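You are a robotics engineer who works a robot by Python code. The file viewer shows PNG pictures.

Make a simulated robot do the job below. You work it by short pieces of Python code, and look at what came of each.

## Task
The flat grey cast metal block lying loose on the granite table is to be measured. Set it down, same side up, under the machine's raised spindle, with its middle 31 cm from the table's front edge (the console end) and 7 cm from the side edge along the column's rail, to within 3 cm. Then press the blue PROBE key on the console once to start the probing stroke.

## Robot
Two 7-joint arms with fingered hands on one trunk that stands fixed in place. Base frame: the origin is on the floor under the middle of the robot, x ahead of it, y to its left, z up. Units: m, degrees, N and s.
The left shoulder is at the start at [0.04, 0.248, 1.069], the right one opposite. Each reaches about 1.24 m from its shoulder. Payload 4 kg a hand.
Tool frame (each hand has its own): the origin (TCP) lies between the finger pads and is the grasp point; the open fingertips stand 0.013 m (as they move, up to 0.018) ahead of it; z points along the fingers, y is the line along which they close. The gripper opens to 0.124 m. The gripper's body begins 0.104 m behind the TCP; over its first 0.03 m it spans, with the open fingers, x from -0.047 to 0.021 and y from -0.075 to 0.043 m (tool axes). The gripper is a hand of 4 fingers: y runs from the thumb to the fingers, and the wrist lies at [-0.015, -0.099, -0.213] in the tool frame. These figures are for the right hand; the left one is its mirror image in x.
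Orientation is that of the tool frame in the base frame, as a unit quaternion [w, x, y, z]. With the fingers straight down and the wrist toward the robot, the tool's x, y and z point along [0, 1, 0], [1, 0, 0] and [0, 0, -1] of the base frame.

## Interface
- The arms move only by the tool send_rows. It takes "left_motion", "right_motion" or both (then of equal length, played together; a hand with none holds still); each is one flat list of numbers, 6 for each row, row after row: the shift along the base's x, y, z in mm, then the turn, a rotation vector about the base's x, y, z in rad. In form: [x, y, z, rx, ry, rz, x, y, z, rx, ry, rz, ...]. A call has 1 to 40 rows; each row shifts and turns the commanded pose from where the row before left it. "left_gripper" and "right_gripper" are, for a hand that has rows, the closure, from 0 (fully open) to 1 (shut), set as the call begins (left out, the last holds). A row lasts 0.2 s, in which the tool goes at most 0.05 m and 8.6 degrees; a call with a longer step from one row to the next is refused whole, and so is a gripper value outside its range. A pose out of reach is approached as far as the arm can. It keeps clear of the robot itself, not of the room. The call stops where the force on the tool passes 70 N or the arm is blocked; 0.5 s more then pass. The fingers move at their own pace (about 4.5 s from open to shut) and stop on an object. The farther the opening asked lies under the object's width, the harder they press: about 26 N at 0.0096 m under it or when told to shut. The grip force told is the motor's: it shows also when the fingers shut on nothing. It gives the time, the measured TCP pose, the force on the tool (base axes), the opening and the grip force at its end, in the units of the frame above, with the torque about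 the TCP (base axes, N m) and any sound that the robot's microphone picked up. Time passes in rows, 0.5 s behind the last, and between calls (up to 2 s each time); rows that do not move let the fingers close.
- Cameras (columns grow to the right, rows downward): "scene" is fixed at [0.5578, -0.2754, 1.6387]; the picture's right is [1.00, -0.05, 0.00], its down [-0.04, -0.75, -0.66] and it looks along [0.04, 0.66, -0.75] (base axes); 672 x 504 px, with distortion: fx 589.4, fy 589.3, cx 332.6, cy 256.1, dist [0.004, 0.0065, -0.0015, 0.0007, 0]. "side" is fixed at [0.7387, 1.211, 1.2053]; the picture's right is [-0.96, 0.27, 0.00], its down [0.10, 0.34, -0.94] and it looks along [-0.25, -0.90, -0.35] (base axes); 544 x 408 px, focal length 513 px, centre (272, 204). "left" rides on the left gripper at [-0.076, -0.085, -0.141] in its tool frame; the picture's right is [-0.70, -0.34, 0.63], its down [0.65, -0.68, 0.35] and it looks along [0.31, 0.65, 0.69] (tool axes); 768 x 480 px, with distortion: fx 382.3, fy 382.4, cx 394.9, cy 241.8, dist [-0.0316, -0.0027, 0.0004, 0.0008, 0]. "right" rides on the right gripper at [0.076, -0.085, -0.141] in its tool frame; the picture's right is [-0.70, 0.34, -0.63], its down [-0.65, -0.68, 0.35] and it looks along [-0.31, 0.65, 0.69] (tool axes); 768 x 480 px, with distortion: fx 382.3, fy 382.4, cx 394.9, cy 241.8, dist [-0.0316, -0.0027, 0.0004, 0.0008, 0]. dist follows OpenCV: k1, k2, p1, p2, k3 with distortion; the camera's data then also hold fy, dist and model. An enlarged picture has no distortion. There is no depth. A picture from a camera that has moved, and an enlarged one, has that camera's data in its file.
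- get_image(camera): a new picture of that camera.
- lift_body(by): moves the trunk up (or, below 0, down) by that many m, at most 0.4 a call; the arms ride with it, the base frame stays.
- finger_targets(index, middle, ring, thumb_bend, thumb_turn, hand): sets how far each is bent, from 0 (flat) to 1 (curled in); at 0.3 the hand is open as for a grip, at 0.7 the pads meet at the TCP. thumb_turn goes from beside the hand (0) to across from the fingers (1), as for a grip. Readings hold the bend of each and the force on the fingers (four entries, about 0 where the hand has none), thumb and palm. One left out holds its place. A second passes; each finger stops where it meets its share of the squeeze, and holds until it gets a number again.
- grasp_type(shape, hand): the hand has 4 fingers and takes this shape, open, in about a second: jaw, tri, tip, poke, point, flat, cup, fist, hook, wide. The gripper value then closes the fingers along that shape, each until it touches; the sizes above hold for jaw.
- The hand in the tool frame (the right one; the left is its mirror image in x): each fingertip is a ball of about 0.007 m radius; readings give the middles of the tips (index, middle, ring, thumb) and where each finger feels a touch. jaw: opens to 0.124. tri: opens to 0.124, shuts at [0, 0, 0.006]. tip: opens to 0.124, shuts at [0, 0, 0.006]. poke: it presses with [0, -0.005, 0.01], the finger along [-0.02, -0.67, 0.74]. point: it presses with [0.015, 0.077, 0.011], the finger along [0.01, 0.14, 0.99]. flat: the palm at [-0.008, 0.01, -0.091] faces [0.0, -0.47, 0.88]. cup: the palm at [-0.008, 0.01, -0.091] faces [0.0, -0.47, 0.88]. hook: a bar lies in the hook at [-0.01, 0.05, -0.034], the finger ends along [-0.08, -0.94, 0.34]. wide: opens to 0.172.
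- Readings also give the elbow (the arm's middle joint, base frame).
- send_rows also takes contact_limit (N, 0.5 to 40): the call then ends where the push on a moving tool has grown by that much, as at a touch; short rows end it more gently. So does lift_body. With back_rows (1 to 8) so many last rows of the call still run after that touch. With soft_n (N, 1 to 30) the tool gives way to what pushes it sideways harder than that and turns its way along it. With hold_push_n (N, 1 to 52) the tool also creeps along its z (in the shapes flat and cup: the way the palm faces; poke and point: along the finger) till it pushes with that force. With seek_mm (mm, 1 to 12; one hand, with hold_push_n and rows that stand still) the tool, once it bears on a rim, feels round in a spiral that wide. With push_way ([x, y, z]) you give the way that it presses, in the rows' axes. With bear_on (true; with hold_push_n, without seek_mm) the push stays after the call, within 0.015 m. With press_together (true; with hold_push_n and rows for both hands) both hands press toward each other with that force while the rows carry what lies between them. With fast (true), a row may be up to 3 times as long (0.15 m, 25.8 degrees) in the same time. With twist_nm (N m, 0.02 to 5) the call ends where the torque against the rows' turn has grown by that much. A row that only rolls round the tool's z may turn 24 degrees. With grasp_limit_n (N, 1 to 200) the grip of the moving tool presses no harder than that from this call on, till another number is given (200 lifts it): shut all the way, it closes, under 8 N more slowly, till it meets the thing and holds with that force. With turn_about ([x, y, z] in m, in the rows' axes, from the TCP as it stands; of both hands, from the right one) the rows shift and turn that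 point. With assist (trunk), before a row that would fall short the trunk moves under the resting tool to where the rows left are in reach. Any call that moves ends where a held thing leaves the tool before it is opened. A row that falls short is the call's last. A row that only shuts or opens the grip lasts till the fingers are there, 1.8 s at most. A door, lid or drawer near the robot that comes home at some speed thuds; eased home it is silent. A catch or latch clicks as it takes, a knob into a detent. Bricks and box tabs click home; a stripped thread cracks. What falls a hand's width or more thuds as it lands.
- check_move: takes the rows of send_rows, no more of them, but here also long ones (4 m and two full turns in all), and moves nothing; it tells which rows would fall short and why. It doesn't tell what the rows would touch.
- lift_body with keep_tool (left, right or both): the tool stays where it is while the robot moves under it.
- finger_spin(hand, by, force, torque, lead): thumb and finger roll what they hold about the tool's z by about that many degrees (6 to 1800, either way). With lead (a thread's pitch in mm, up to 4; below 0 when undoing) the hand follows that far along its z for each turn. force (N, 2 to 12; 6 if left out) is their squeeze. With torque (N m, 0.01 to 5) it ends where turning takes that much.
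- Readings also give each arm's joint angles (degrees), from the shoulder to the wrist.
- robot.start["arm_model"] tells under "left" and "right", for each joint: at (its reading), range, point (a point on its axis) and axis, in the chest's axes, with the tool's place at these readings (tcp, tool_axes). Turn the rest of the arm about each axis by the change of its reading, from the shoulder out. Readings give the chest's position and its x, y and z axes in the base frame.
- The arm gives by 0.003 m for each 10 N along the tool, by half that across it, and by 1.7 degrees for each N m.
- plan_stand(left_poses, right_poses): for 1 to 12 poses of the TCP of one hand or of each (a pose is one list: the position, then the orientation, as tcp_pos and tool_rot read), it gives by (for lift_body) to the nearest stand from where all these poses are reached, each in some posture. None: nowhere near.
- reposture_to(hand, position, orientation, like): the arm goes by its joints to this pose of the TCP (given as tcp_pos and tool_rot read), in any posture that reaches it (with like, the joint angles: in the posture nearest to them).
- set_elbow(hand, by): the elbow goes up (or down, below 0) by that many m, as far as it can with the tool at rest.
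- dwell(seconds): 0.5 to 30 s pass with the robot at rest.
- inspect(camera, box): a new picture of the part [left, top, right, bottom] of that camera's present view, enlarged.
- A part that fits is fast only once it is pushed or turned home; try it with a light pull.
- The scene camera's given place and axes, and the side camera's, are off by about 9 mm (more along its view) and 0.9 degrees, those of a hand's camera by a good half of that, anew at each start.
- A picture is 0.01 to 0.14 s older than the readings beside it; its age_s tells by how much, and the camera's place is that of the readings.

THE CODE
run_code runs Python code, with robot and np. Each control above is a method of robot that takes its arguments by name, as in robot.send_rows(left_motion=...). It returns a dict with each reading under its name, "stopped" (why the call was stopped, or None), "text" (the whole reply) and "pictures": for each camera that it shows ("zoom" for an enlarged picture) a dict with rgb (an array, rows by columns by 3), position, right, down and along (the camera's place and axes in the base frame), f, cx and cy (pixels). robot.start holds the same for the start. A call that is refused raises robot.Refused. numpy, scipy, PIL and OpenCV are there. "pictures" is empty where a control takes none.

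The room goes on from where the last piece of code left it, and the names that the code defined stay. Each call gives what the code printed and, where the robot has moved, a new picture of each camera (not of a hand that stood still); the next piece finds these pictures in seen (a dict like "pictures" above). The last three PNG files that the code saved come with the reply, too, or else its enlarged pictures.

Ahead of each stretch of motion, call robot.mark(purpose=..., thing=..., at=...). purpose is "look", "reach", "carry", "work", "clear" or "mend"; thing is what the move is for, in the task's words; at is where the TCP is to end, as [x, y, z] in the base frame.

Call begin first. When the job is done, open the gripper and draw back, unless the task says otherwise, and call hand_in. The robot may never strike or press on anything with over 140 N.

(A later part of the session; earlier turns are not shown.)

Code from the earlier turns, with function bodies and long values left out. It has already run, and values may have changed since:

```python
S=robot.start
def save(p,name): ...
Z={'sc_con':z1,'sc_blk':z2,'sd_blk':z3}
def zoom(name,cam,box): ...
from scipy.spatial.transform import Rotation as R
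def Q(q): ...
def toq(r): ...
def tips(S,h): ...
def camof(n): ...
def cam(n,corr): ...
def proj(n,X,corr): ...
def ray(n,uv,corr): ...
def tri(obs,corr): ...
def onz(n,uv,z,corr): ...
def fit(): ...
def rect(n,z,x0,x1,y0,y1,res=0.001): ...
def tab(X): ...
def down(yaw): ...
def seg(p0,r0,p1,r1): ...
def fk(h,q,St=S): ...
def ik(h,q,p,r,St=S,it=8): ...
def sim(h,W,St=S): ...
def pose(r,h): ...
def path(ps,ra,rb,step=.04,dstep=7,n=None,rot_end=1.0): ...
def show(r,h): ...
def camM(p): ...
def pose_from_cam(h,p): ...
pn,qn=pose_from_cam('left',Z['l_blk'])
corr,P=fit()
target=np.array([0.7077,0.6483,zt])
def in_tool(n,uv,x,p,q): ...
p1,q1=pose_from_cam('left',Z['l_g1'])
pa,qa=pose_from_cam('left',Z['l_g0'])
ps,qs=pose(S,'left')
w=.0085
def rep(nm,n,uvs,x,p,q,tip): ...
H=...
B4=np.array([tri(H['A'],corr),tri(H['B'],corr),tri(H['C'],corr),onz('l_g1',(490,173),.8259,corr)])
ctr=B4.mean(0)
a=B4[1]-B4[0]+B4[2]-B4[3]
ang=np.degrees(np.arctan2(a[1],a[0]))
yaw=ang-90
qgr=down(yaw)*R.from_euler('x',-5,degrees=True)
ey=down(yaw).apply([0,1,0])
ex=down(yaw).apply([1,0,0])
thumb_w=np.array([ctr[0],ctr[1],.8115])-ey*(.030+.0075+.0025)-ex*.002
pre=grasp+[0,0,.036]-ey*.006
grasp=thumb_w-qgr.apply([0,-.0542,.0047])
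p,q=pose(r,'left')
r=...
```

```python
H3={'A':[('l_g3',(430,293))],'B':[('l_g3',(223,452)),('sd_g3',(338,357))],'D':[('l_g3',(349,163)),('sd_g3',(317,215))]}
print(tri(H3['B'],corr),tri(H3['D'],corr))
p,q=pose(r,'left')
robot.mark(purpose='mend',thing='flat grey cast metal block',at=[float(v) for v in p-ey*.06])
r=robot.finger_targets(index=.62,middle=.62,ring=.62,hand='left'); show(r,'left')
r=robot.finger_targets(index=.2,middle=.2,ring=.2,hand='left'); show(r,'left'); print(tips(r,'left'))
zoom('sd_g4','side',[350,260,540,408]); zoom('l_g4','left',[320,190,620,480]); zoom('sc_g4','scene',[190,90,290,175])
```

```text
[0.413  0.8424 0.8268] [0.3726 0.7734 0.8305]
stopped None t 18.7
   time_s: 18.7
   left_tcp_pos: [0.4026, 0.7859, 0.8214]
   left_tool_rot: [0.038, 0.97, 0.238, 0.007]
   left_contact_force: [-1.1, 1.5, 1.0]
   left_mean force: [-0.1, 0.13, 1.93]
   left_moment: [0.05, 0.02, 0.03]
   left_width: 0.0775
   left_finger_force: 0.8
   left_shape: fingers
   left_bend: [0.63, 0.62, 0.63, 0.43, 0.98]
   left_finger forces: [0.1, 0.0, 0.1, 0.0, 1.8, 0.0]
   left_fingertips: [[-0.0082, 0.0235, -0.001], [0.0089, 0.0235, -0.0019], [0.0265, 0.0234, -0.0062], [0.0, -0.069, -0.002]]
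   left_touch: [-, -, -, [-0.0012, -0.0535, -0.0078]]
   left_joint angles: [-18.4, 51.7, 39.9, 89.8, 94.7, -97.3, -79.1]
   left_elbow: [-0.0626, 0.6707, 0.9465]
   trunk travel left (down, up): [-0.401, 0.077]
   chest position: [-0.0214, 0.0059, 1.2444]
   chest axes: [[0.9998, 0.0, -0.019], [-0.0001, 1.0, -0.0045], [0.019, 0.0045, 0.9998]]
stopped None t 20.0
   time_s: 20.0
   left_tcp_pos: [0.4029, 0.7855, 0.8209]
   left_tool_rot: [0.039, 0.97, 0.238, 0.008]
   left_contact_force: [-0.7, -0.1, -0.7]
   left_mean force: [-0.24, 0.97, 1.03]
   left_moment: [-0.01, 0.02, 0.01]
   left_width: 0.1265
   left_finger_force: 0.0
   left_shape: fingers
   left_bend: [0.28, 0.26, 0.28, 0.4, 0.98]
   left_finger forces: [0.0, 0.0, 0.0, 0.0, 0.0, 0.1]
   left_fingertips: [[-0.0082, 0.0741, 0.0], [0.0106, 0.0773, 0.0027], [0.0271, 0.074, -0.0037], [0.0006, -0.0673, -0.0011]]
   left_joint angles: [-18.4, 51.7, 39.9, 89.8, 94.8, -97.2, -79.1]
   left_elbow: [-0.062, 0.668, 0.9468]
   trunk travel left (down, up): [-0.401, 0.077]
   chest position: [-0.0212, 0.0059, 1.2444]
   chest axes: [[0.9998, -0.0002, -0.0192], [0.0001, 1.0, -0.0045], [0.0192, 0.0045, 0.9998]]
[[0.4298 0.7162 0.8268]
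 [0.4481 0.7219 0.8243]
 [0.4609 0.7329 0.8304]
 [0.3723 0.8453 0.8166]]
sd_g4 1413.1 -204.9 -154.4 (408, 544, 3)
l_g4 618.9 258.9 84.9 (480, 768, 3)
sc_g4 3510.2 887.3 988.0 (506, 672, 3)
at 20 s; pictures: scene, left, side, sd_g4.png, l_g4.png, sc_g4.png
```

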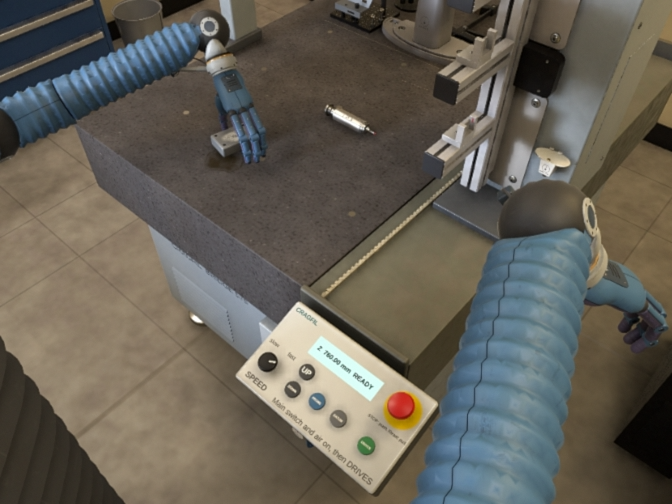

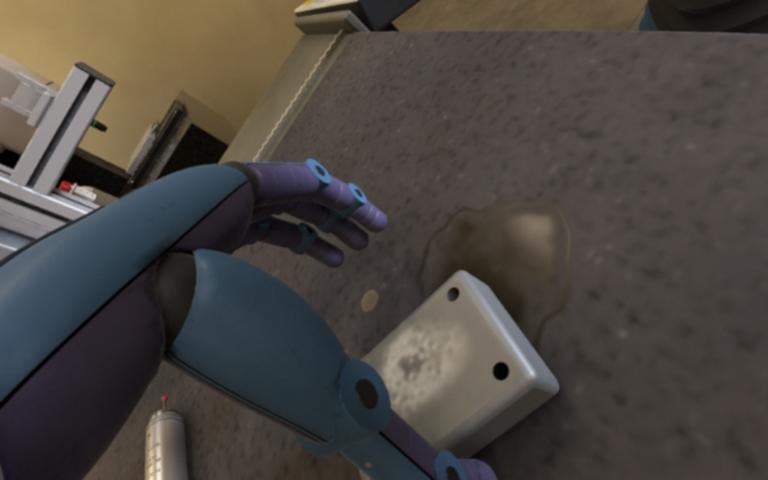

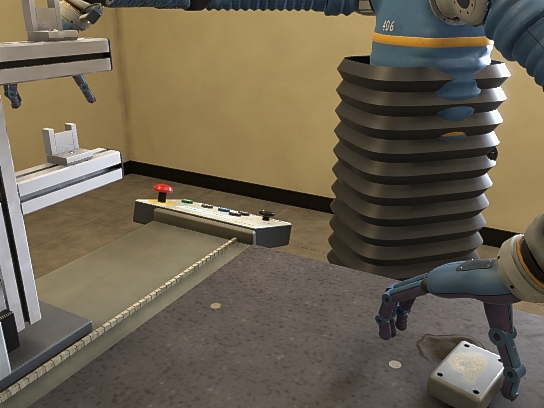

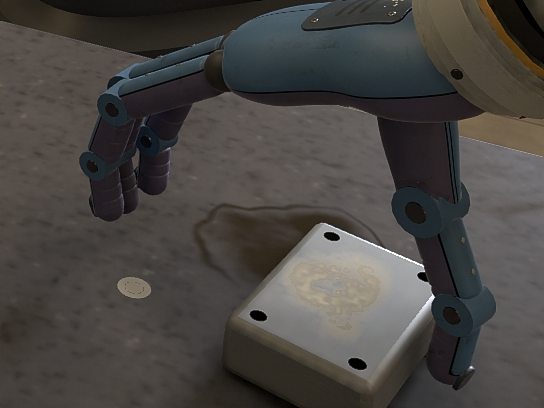

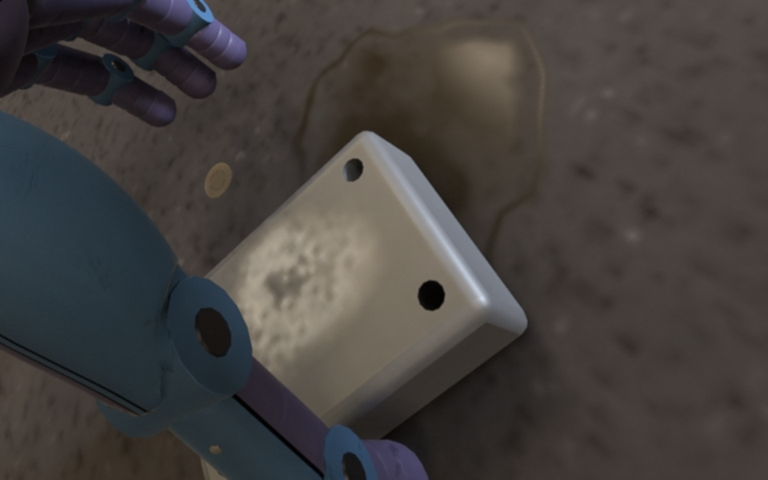

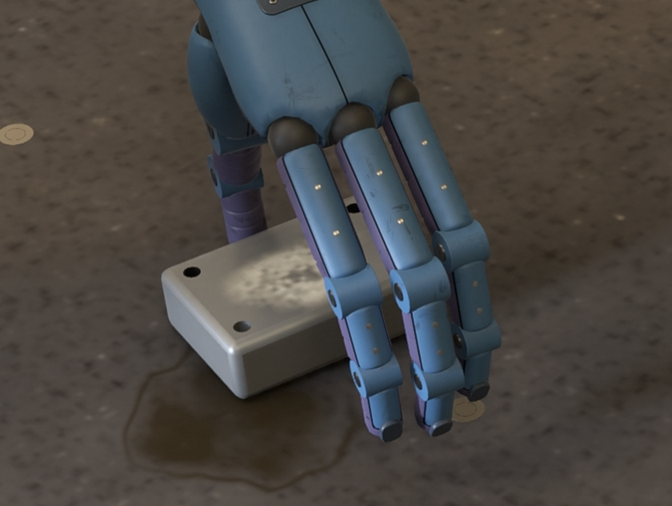

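```python
r=robot.dwell(seconds=.5); show(r,'left')
p,q=pose(r,'left')
tp=r['left_fingertips'][3]
rep('th sd','sd_g4',[(415,211),(451,315)],w,p,q,tp); rep('th l','l_g4',[(213,332),(353,470)],-w,p,q,tp); print(in_tool('sd_g4',(446,367),0,p,q))
rep('ring sd','sd_g4',[(111,108),(91,166)],.027+w,p,q,r['left_fingertips'][2])
rep('ix sc','sc_g4',[(332,297),(358,380)],-.008-w,p,q,r['left_fingertips'][0])
rep('th loaded sd','sd_g3',[(376,186),(394,294)],w,p,q,[0.0004,-0.0673,-0.0004]); rep('th loaded l','l_g3',[(213,277),(343,376)],-w,p,q,[0.0004,-0.0673,-0.0004])
H4={'A':[('l_g4',(431,295)),('sc_g4',(192,271))],'B':[('sc_g4',(353,208)),('sd_g4',(357,363))],'D':[('l_g4',(353,169)),('sd_g4',(331,236)),('sc_g4',(242,326))]}
B4=np.array([tri(H4['A'],corr),tri(H4['B'],corr),onz('sd_g4',(258,315),.826,corr),tri(H4['D'],corr)]); print(B4)
ctr=B4.mean(0); a=B4[1]-B4[0]+B4[2]-B4[3]; ang=np.degrees(np.arctan2(a[1],a[0])); print(ctr,ang,q.inv().apply(ctr-p))
```

```text
stopped None t 20.5
   time_s: 20.5
   left_tcp_pos: [0.4028, 0.7857, 0.821]
   left_tool_rot: [0.039, 0.97, 0.238, 0.008]
   left_contact_force: [0.1, -0.7, -0.9]
   left_mean force: [0.06, 0.31, -0.39]
   left_moment: [0.01, 0.02, 0.01]
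   left_width: 0.1345
   left_finger_force: 0.0
   left_shape: fingers
   left_bend: [0.23, 0.22, 0.23, 0.4, 0.98]
   left_finger forces: [0.0, 0.1, 0.0, 0.0, 0.0, 0.0]
   left_fingertips: [[-0.0089, 0.0821, -0.0009], [0.0102, 0.088, 0.0022], [0.0268, 0.0838, -0.0027], [0.0006, -0.0673, -0.0011]]
   left_joint angles: [-18.4, 51.7, 39.9, 89.8, 94.8, -97.3, -79.1]
   left_elbow: [-0.062, 0.668, 0.9468]
   trunk travel left (down, up): [-0.401, 0.077]
   chest position: [-0.0213, 0.0059, 1.2444]
   chest axes: [[0.9998, -0.0001, -0.0191], [0.0, 1.0, -0.0045], [0.0191, 0.0045, 0.9998]]
th sd [array([ 0.0085, -0.0436, -0.0656]), array([ 0.0085, -0.0664, -0.0309])] [0.0006, -0.0673, -0.0011] slant 1.8 len 0.0299
th l [array([-0.0085, -0.0404, -0.0534]), array([-0.0085, -0.0661, -0.0252])] [0.0006, -0.0673, -0.0011] slant 3.0 len 0.0241
[ 0.     -0.0683 -0.0011]
ring sd [array([ 0.0355,  0.0748, -0.0588]), array([ 0.0355,  0.0792, -0.0261])] [0.0268, 0.0838, -0.0027] slant -11.0 len 0.0239
ix sc [array([-0.0165,  0.0576, -0.0446]), array([-0.0165,  0.0695, -0.0161])] [-0.0089, 0.0821, -0.0009] slant -39.7 len 0.0198
th loaded sd [array([ 0.0085, -0.0335, -0.064 ]), array([ 0.0085, -0.0497, -0.0257])] [0.0004, -0.0673, -0.0004] slant 34.9 len 0.0308
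th loaded l [array([-0.0085, -0.0273, -0.0491]), array([-0.0085, -0.0472, -0.0154])] [0.0004, -0.0673, -0.0004] slant 53.3 len 0.0251
[[0.3523 0.8077 0.8264]
 [0.4109 0.8435 0.8256]
 [0.4326 0.8099 0.826 ]
 [0.373  0.7736 0.8261]]
[0.3922 0.8087 0.826 ] 31.412621551930762 [ 0.0012 -0.0248 -0.007 ]
at 21 s; pictures: scene, left, side
```

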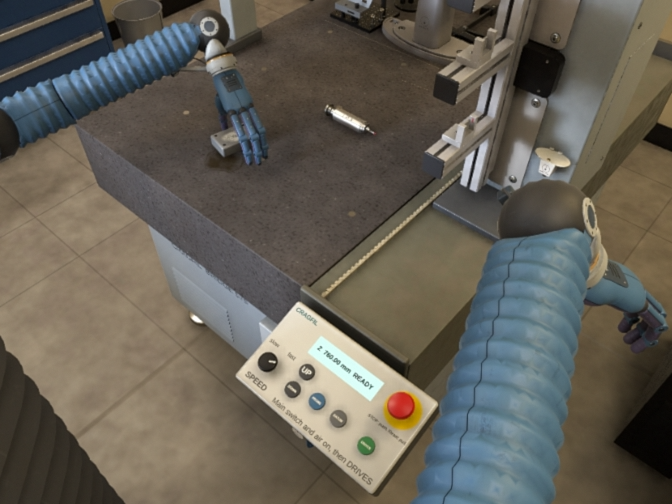

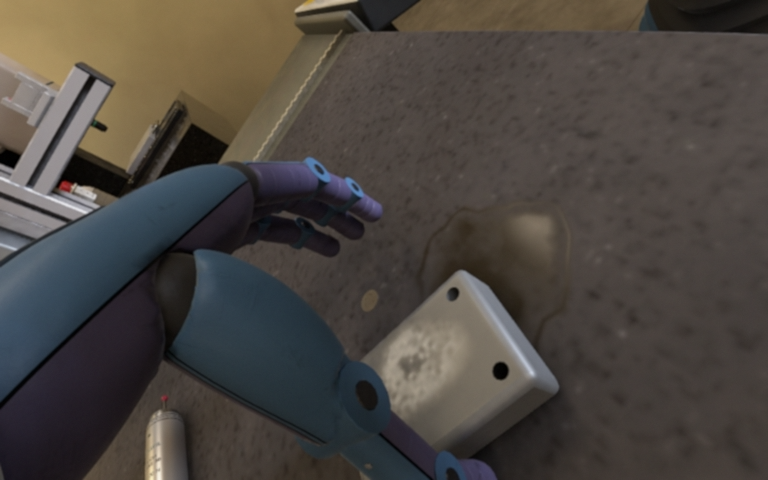

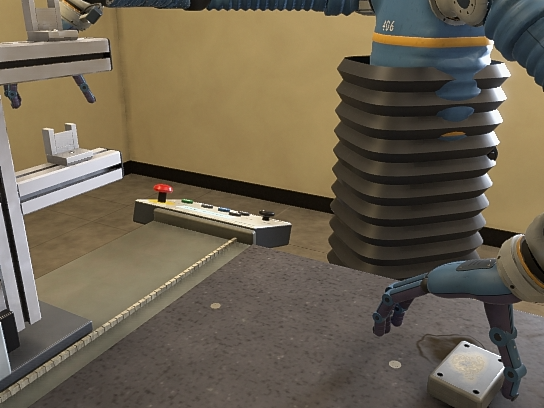

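```python
yaw=ang-90; ey=down(yaw).apply([0,1,0]); ex=down(yaw).apply([1,0,0])
qgr=down(yaw)*R.from_euler('x',-3,degrees=True)
grasp=np.array([ctr[0],ctr[1],.8195])-ey*.025-ex*.003
robot.mark(purpose='reach',thing='flat grey cast metal block',at=[float(v) for v in grasp])
r=robot.send_rows(left_motion=path([p,grasp],q,qgr,step=.018)); show(r,'left')
if r['stopped'] is None:
    r=robot.finger_targets(index=.32,middle=.32,ring=.32,thumb_bend=.58,hand='left'); show(r,'left'); print(tips(r,'left'))
zoom('sd_g5','side',[370,270,544,408]); zoom('l_g5','left',[290,150,590,440]); zoom('sc_g5','scene',[185,90,285,175])
```

```text
stopped None t 21.8
   time_s: 21.8
   left_tcp_pos: [0.375, 0.8271, 0.8201]
   left_tool_rot: [0.027, 0.963, 0.269, 0.008]
   left_contact_force: [0.4, 0.1, 0.3]
   left_moment: [0.0, -0.03, 0.01]
   left_width: 0.1406
   left_finger_force: 0.1
   left_shape: fingers
   left_bend: [0.2, 0.2, 0.2, 0.4, 0.98]
   left_finger forces: [0.1, 0.1, 0.0, 0.0, 0.1, 0.0]
   left_fingertips: [[-0.009, 0.0887, -0.0023], [0.0099, 0.0903, 0.0031], [0.0271, 0.088, -0.0043], [0.0006, -0.0673, -0.0011]]
   left_joint angles: [-20.7, 51.6, 44.2, 87.2, 93.4, -97.6, -80.3]
   left_elbow: [-0.0749, 0.6706, 0.9538]
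   left joints allow a turn about the tool's z of: [100.0, -170.0]
   trunk travel left (down, up): [-0.401, 0.077]
   chest position: [-0.0214, 0.0061, 1.2444]
   chest axes: [[0.9998, -0.0002, -0.0191], [0.0001, 1.0, -0.0047], [0.0191, 0.0047, 0.9998]]
stopped None t 23.1
   time_s: 23.1
   left_tcp_pos: [0.3749, 0.827, 0.8201]
   left_tool_rot: [0.026, 0.963, 0.269, 0.008]
   left_contact_force: [-0.2, -0.4, 0.1]
   left_mean force: [0.02, -0.22, -0.25]
   left_moment: [0.01, -0.03, -0.01]
   left_width: 0.0925
   left_finger_force: 0.2
   left_shape: fingers
   left_bend: [0.32, 0.32, 0.32, 0.41, 0.98]
   left_finger forces: [0.0, 0.0, 0.1, 0.0, 0.0, 0.0]
   left_fingertips: [[-0.0085, 0.0661, 0.0057], [0.0089, 0.0656, 0.0046], [0.0254, 0.0671, -0.0005], [-0.0027, -0.0405, 0.0088]]
   left_joint angles: [-20.7, 51.6, 44.2, 87.3, 93.3, -97.6, -80.3]
   left_elbow: [-0.0749, 0.6706, 0.9538]
   trunk travel left (down, up): [-0.401, 0.077]
   chest position: [-0.0214, 0.0061, 1.2444]
   chest axes: [[0.9998, -0.0001, -0.019], [0.0, 1.0, -0.0046], [0.019, 0.0046, 0.9998]]
[[0.402  0.7659 0.818 ]
 [0.4166 0.7754 0.8191]
 [0.4313 0.7829 0.8243]
 [0.3519 0.8598 0.8091]]
sd_g5 1515.5 -260.2 -195.1 (408, 544, 3)
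l_g5 623.8 308.8 151.3 (480, 768, 3)
sc_g5 3510.2 916.9 988.0 (506, 672, 3)
at 23 s; pictures: scene, left, side, sd_g5.png, l_g5.png, sc_g5.png
```

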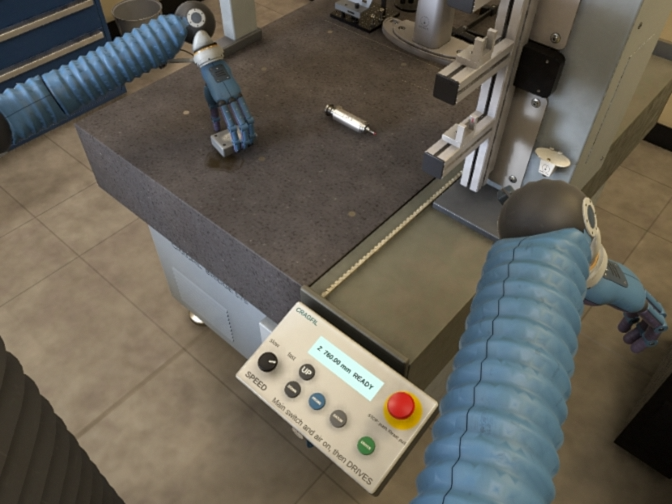

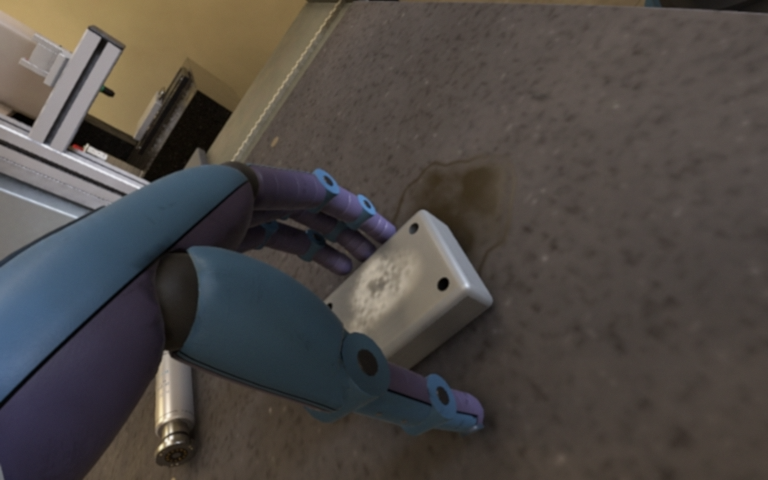

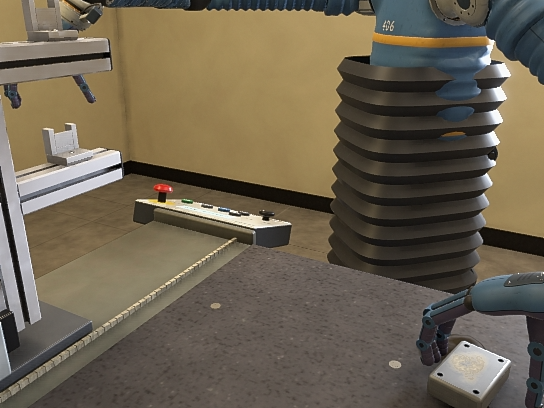

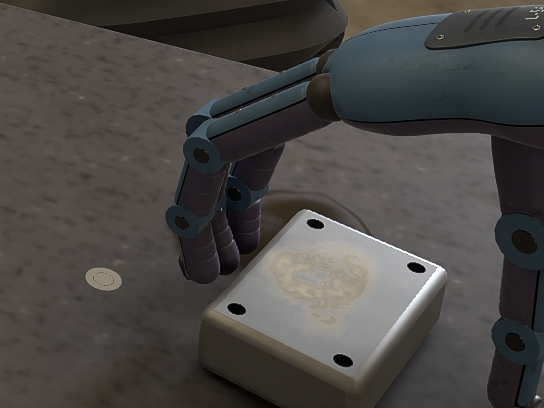

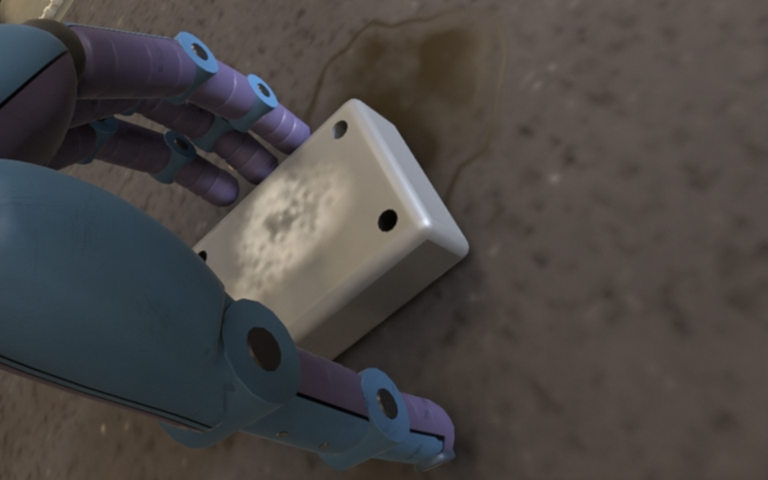

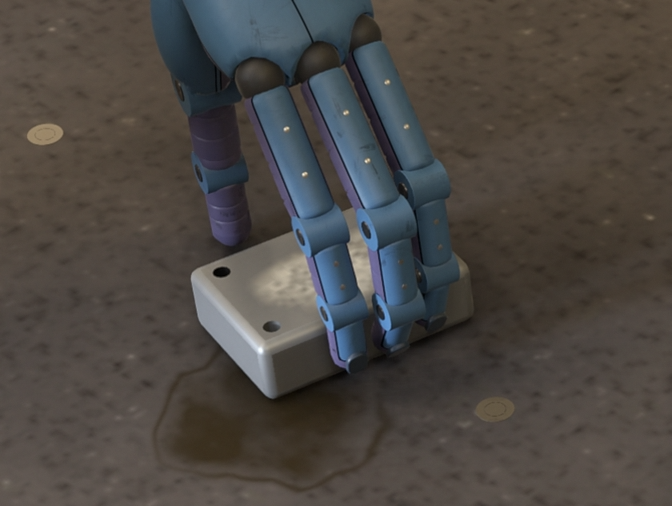

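```python
r=robot.dwell(seconds=.5); show(r,'left'); print(tips(r,'left'))
```

```text
stopped None t 23.6
   time_s: 23.6
   left_tcp_pos: [0.3749, 0.827, 0.8201]
   left_tool_rot: [0.026, 0.963, 0.269, 0.008]
   left_contact_force: [-0.6, 0.5, -0.6]
   left_mean force: [0.1, -0.03, -0.09]
   left_moment: [0.02, 0.02, 0.01]
   left_width: 0.0858
   left_finger_force: 0.1
   left_shape: fingers
   left_bend: [0.32, 0.32, 0.32, 0.41, 0.98]
   left_finger forces: [0.2, 0.0, 0.1, 0.0, 0.0, 0.0]
   left_fingertips: [[-0.0085, 0.0661, 0.0057], [0.0089, 0.0656, 0.0046], [0.0254, 0.0671, -0.0005], [-0.004, -0.034, 0.01]]
   left_joint angles: [-20.7, 51.6, 44.2, 87.3, 93.3, -97.6, -80.3]
   left_elbow: [-0.0749, 0.6706, 0.9538]
   trunk travel left (down, up): [-0.401, 0.077]
   chest position: [-0.0214, 0.0061, 1.2444]
   chest axes: [[0.9998, -0.0001, -0.019], [0.0, 1.0, -0.0046], [0.019, 0.0046, 0.9998]]
[[0.402  0.7659 0.818 ]
 [0.4166 0.7754 0.8191]
 [0.4313 0.7829 0.8243]
 [0.3542 0.8535 0.8083]]
at 24 s; pictures: scene, left, side
```

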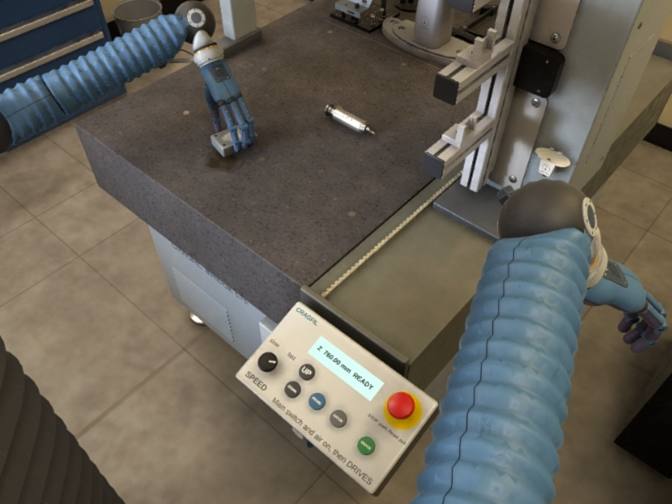

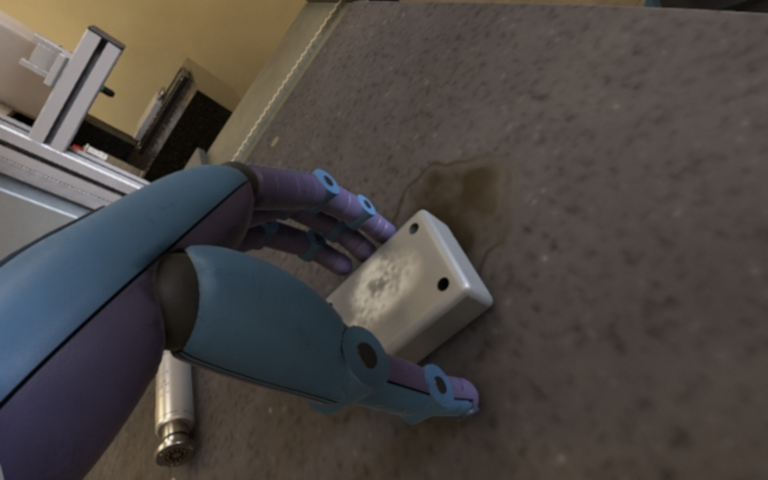

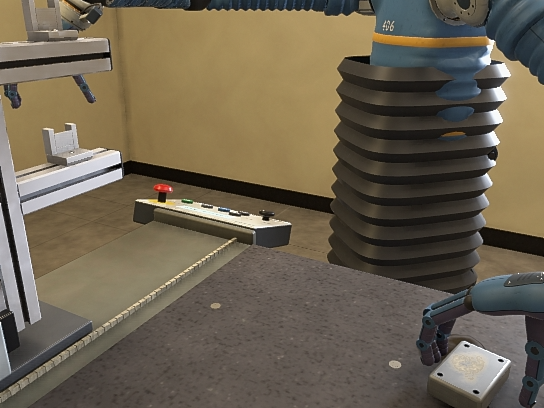

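```python
def brief(r,h='left'):
    print('t',r['time_s'],r['stopped'],r[h+'_tcp_pos'],'F',r[h+'_contact_force'],r.get(h+'_mean force'),'M',r[h+'_moment'],'\n  w',r[h+'_width'],r[h+'_shape'],'bend',r[h+'_bend'],'ff',r[h+'_finger forces'],'\n  tips',r[h+'_fingertips'],'\n  touch',r.get(h+'_touch'),'elbow',r[h+'_elbow'],[ (k,v) for k,v in r.items() if 'sound' in k or 'heard' in k])
r=robot.finger_targets(thumb_bend=.66,hand='left'); brief(r); print(tips(r,'left'))
```

```text
t 25.0 None [0.3748, 0.827, 0.8201] F [-0.4, 0.7, 0.3] [0.17, -0.06, -0.03] M [0.02, -0.01, -0.01] 
  w 0.067 fingers bend [0.32, 0.32, 0.32, 0.41, 0.98] ff [0.0, 0.0, 0.0, 0.0, 0.0, 0.0] 
  tips [[-0.0085, 0.0661, 0.0057], [0.0089, 0.0656, 0.0046], [0.0254, 0.0671, -0.0005], [-0.0072, -0.0165, 0.0109]] 
  touch None elbow [-0.0749, 0.6706, 0.9538] []
[[0.4019 0.7659 0.818 ]
 [0.4165 0.7754 0.8191]
 [0.4312 0.7829 0.8243]
 [0.3604 0.8369 0.8083]]
at 25 s; pictures: scene, left, side
```

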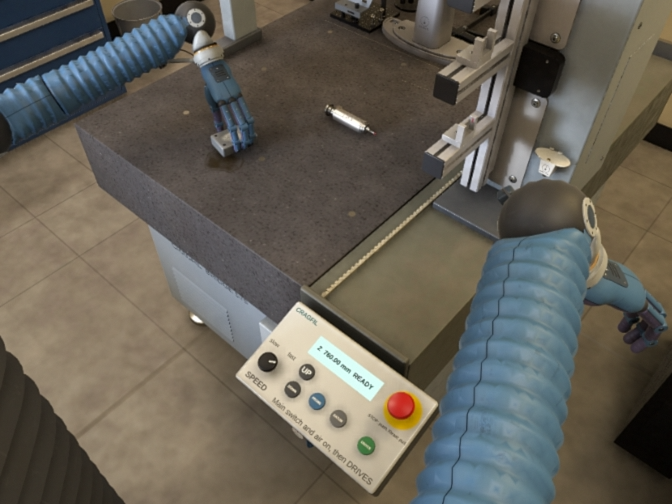

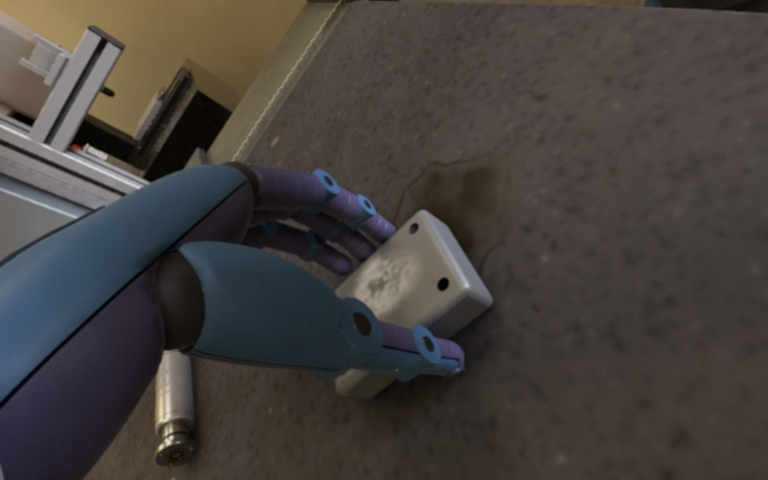

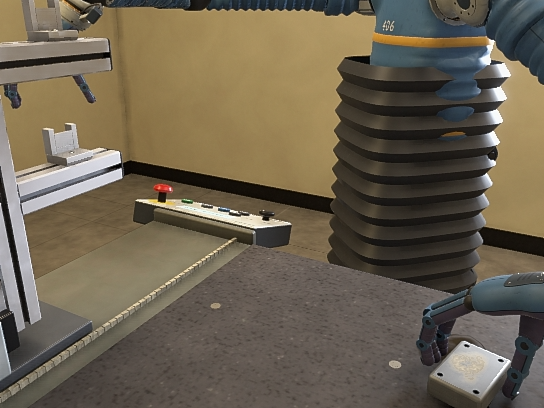

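```python
r=robot.finger_targets(index=.62,middle=.62,thumb_bend=.92,hand='left'); brief(r)
r=robot.dwell(seconds=1.0); brief(r); print(tips(r,'left'))
zoom('sd_g6','side',[390,280,544,408]); zoom('l_g6','left',[290,150,590,440])
```

```text
t 26.3 None [0.3747, 0.827, 0.8204] F [-0.2, 0.8, 0.9] [0.07, 0.25, 0.65] M [-0.07, -0.06, -0.04] 
  w 0.055 fingers bend [0.37, 0.38, 0.32, 0.59, 0.97] ff [11.9, 9.1, 0.0, 0.1, 21.5, 0.1] 
  tips [[-0.0091, 0.0574, 0.0066], [0.0085, 0.0566, 0.0062], [0.0254, 0.0671, -0.0005], [-0.0099, -0.0136, 0.01]] 
  touch [[-0.0093, 0.0525, 0.0058], [0.0096, 0.0521, 0.0049], None, [-0.008, -0.0068, 0.0012]] elbow [-0.0749, 0.6706, 0.9555] []
t 27.3 None [0.3748, 0.827, 0.8204] F [-0.4, 0.1, -0.2] [-0.75, 0.24, 1.26] M [-0.08, -0.09, -0.01] 
  w 0.055 fingers bend [0.37, 0.38, 0.32, 0.59, 0.97] ff [11.9, 9.1, 0.1, 0.0, 21.8, 0.1] 
  tips [[-0.0091, 0.0574, 0.0066], [0.0085, 0.0566, 0.0062], [0.0254, 0.0671, -0.0005], [-0.0099, -0.0136, 0.01]] 
  touch [[-0.0094, 0.0528, 0.0057], [0.0085, 0.0516, 0.0051], None, [-0.0075, -0.0064, -0.0002]] elbow [-0.0749, 0.6706, 0.9555] []
[[0.3969 0.773  0.817 ]
 [0.4115 0.7828 0.8174]
 [0.4312 0.7829 0.8247]
 [0.3596 0.833  0.8096]]
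sd_g6 1633.9 -323.0 -242.2 (408, 544, 3)
l_g6 623.8 308.8 151.3 (480, 768, 3)
at 27 s; pictures: scene, left, side, sd_g6.png, l_g6.png
```

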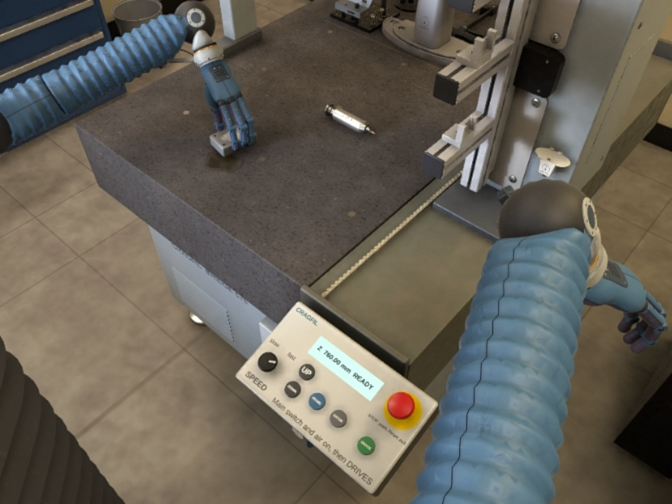

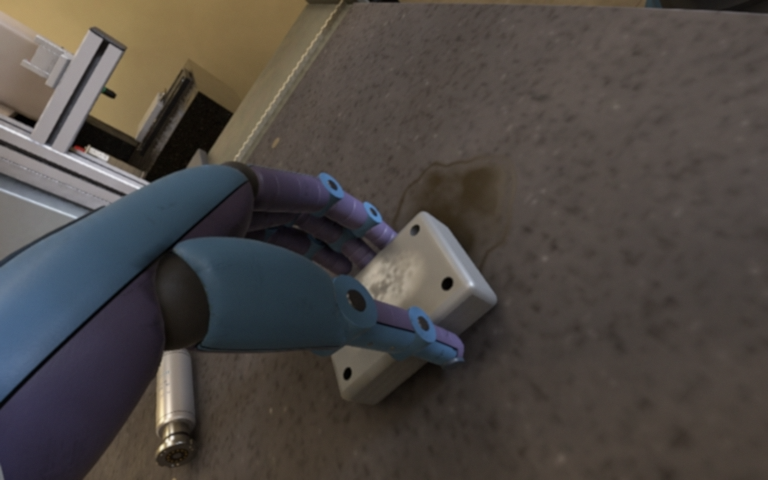

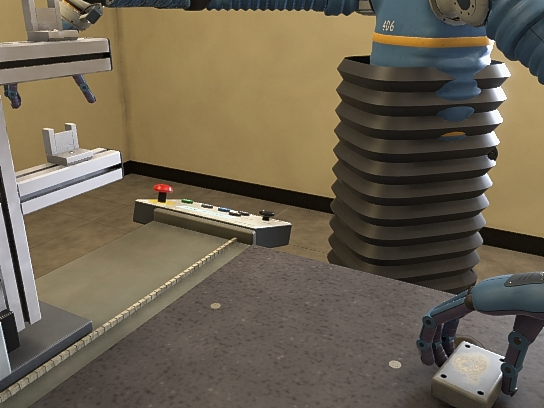

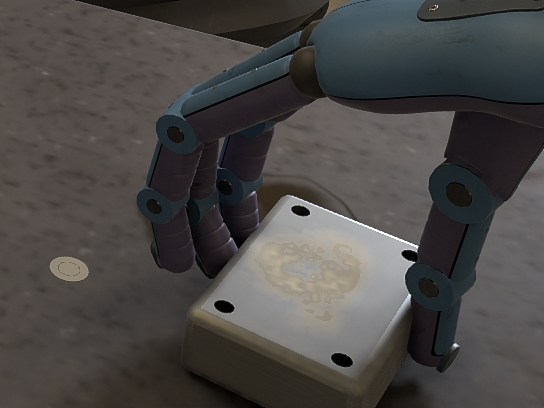

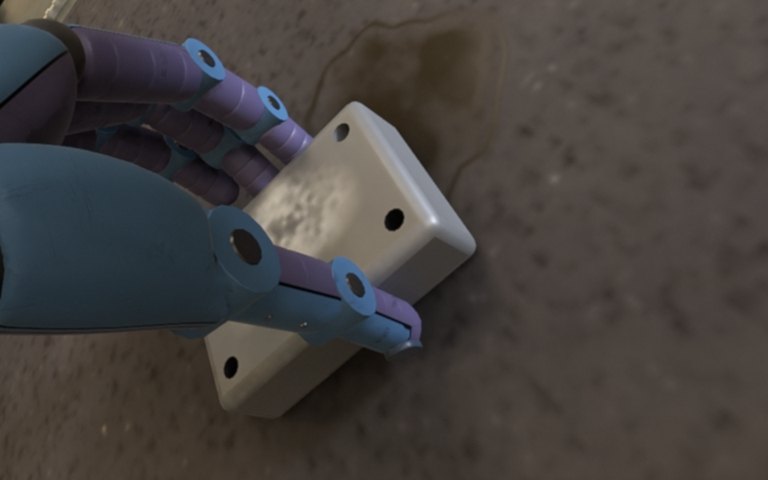

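```python
pg,qg=pose(r,'left')
robot.mark(purpose='carry',thing='flat grey cast metal block',at=[float(v) for v in (target-ey*.023-ex*.003)[:2]]+[.82])
r=robot.send_rows(left_motion=path([pg,pg+[0,0,.016]],qg,qg,step=.005)); brief(r)
zoom('sd_g7','side',[390,280,544,408]); zoom('l_g7','left',[290,150,590,440])
```

```text
t 28.6 None [0.3784, 0.8281, 0.8356] F [0.4, 0.7, -3.2] None M [0.04, 0.06, -0.06] 
  w 0.055 fingers bend [0.37, 0.38, 0.32, 0.59, 0.97] ff [12.2, 9.2, 0.1, 0.0, 21.4, 0.0] 
  tips [[-0.0078, 0.0566, 0.006], [0.0085, 0.0566, 0.0062], [0.0254, 0.0671, -0.0005], [-0.0099, -0.0136, 0.01]] 
  touch [[-0.0088, 0.0534, 0.0063], [0.0091, 0.0522, 0.0058], None, [-0.0093, -0.0073, -0.0004]] elbow [-0.0752, 0.673, 0.9595] []
sd_g7 1633.9 -323.0 -242.2 (408, 544, 3)
l_g7 623.8 308.8 151.3 (480, 768, 3)
at 29 s; pictures: scene, left, side, sd_g7.png, l_g7.png
```

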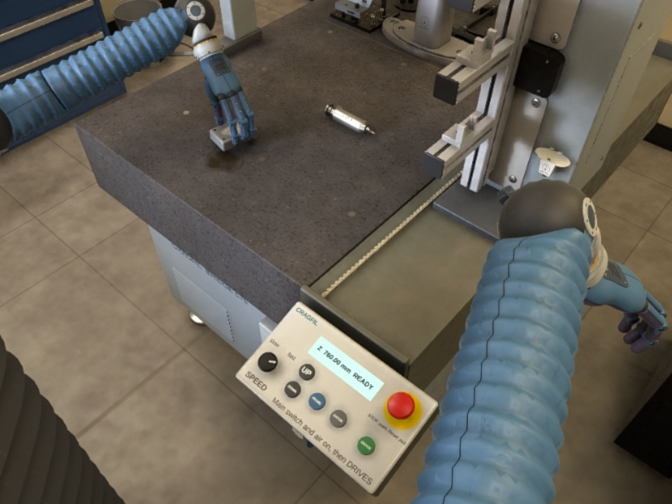

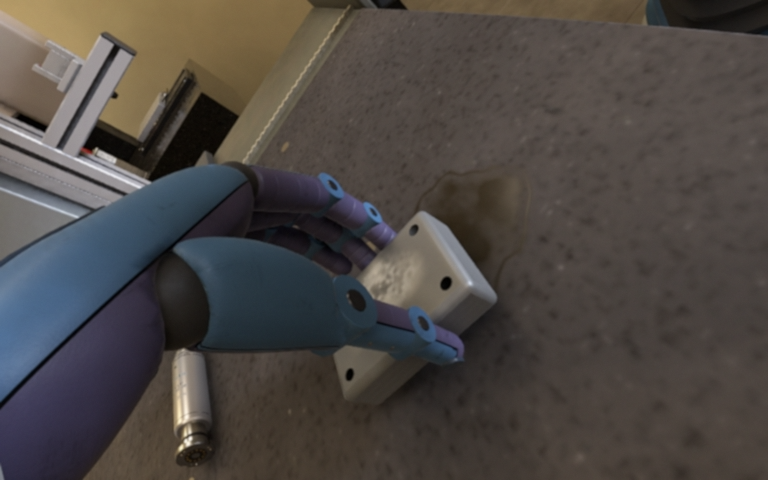

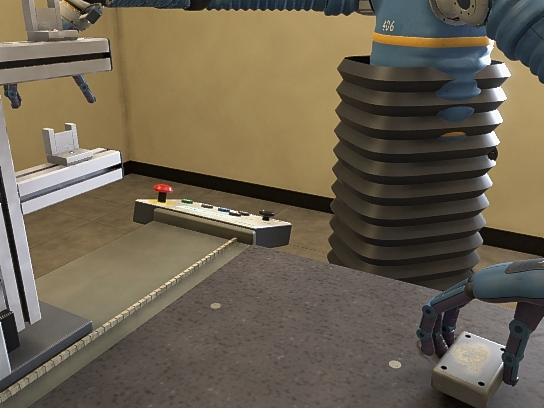

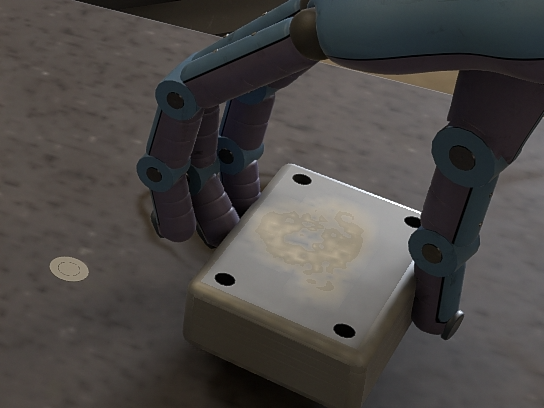

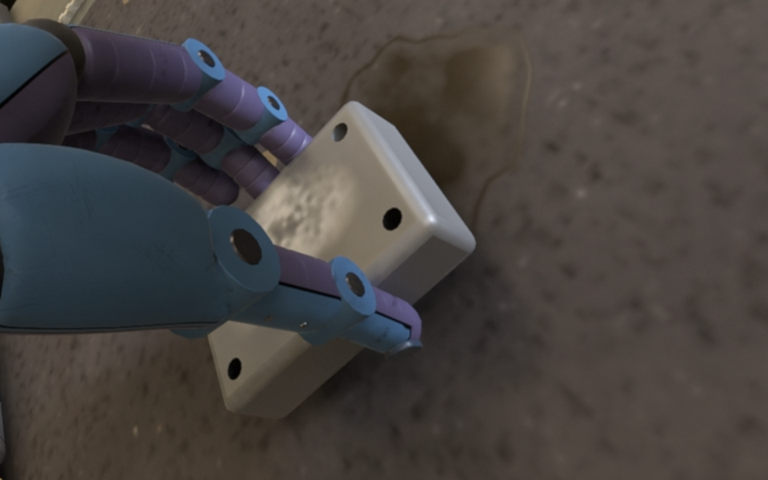

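```python
Bh=np.array([onz('l_g6',uv,.826,corr) for uv in [(394,219),(231,367),(342,132)]]); print(Bh)
cb=(Bh[1]+Bh[2])/2; a=Bh[1]-Bh[0]; angb=np.degrees(np.arctan2(a[1],a[0])); cb_t=qg.inv().apply(cb-pg); print(cb,angb,cb_t)
qpl=R.from_euler('z',45-angb,degrees=True)*qg
place=np.array([target[0],target[1],.826])-qpl.apply(cb_t); print(place)
robot.mark(purpose='carry',thing='flat grey cast metal block',at=[float(v) for v in place])
p,q=pose(r,'left'); d=place-p; d[2]=0
rows=path([p,p+d*.1+[0,0,.025],place-d*.1+[0,0,.04],place+[0,0,.013]],q,qpl,step=.03)
c=robot.check_move(left_motion=rows); print(c['text'])
if 'every row is in reach' in c['text']:
    r=robot.send_rows(left_motion=rows); brief(r)
zoom('sd_p1','side',[60,230,280,400]); zoom('l_p1','left',[290,150,590,440]); zoom('sc_p1','scene',[320,110,450,220])
```

```text
[[0.3507 0.8086 0.826 ]
 [0.4081 0.8474 0.826 ]
 [0.3722 0.776  0.826 ]]
[0.3902 0.8117 0.826 ] 34.084163661027 [ 0.0052  0.0213 -0.0044]
[0.6897 0.6604 0.8204]
every row is in reach
left fingertips at the last pose, as now bent (base frame): [[0.721, 0.613, 0.832], [0.733, 0.625, 0.832], [0.752, 0.628, 0.838], [0.674, 0.664, 0.823]]
t 31.9 None [0.6881, 0.658, 0.8354] F [-0.2, -0.5, -3.0] None M [0.05, 0.07, -0.02] 
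  w 0.055 fingers bend [0.37, 0.38, 0.32, 0.59, 0.97] ff [12.4, 9.1, 0.0, 0.0, 21.4, 0.0] 
  tips [[-0.0078, 0.0566, 0.006], [0.0085, 0.0566, 0.0062], [0.0254, 0.0671, -0.0005], [-0.0099, -0.0136, 0.01]] 
  touch [[-0.0079, 0.0521, 0.0057], [0.009, 0.0519, 0.005], None, [-0.0088, -0.0065, 0.0002]] elbow [0.1572, 0.6496, 0.9512] []
sd_p1 1230.2 516.8 -62.4 (408, 544, 3)
l_p1 623.8 308.8 151.3 (480, 768, 3)
sc_p1 2711.5 95.0 671.2 (506, 672, 3)
at 32 s; pictures: scene, left, side, sd_p1.png, l_p1.png, sc_p1.png
```

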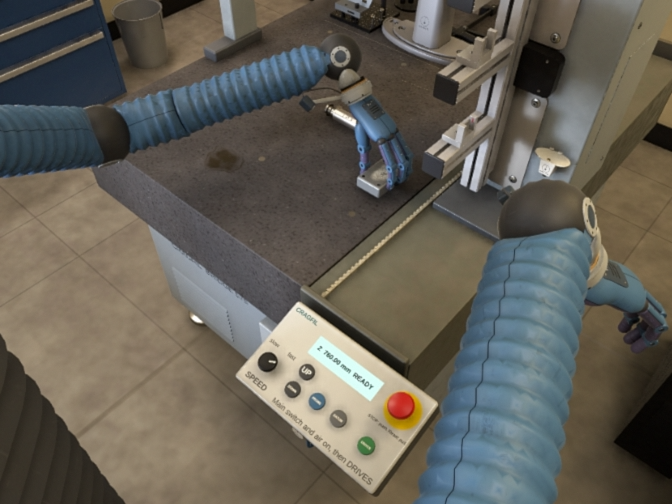

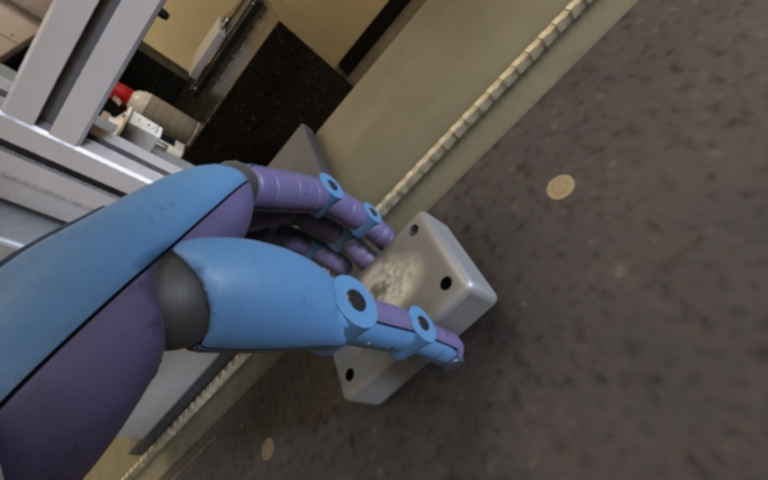

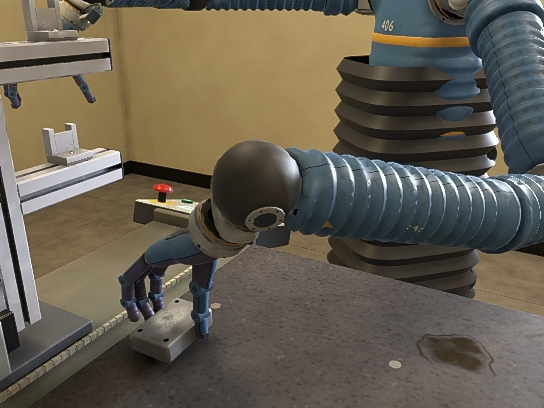

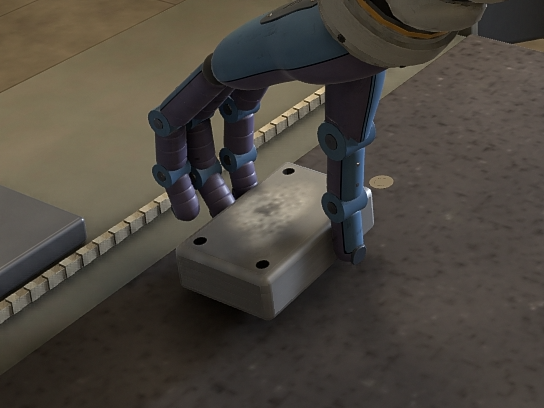

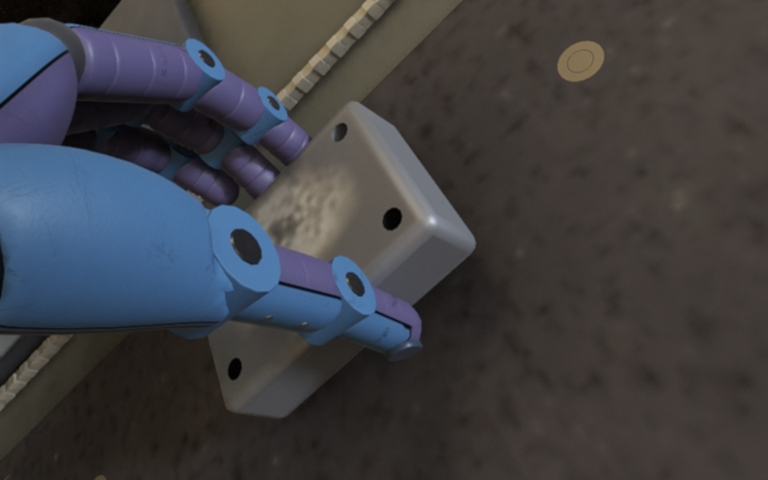

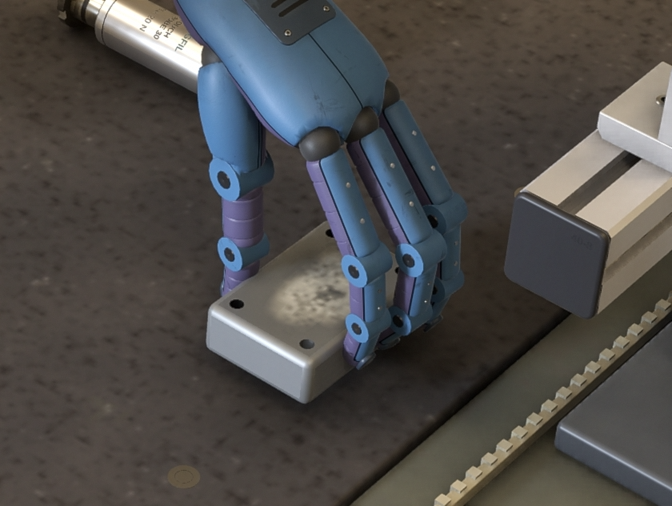

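```python
Bp=tri([('sd_p1',(262,264)),('l_p1',(235,368))],corr); Dp=tri([('sd_p1',(288,171)),('l_p1',(340,131)),('sc_p1',(307,343))],corr); Ap=tri([('l_p1',(392,218)),('sc_p1',(237,303))],corr)
cb=(Bp+Dp)/2; print(Ap,Bp,Dp,tab(cb))
d=target-cb; d[2]=0; print(d)
if np.linalg.norm(d)<.012:
    rows=[d[0]*500,d[1]*500,-4,0,0,0]*2+[0,0,-2.5,0,0,0]+[0,0,-1.5,0,0,0]*5
    r=robot.send_rows(left_motion=[float(v) for v in rows],contact_limit=4); brief(r)
```

```text
[0.6683 0.6338 0.84  ] [0.718  0.6833 0.8365] [0.6968 0.6057 0.8392] [0.3068 0.0672 0.8379]
[0.0003 0.0038 0.    ]
t 33.9 stopped in row 8 (left hand): the force on the tool changed by as much as was asked; the commanded pose now lies on the row's line, as far along as the tool got [0.6886, 0.6631, 0.8207] F [-0.2, 0.1, -1.5] None M [0.02, -0.03, 0.01] 
  w 0.055 fingers bend [0.37, 0.38, 0.32, 0.59, 0.97] ff [12.3, 9.0, 0.1, 0.0, 21.5, 0.1] 
  tips [[-0.0078, 0.0566, 0.006], [0.0085, 0.0566, 0.0062], [0.0254, 0.0671, -0.0005], [-0.0099, -0.0136, 0.01]] 
  touch [[-0.0087, 0.0535, 0.0059], [0.0085, 0.0525, 0.006], None, [-0.0087, -0.0075, -0.0003]] elbow [0.1565, 0.6512, 0.949] []
at 34 s; pictures: scene, left, side
```

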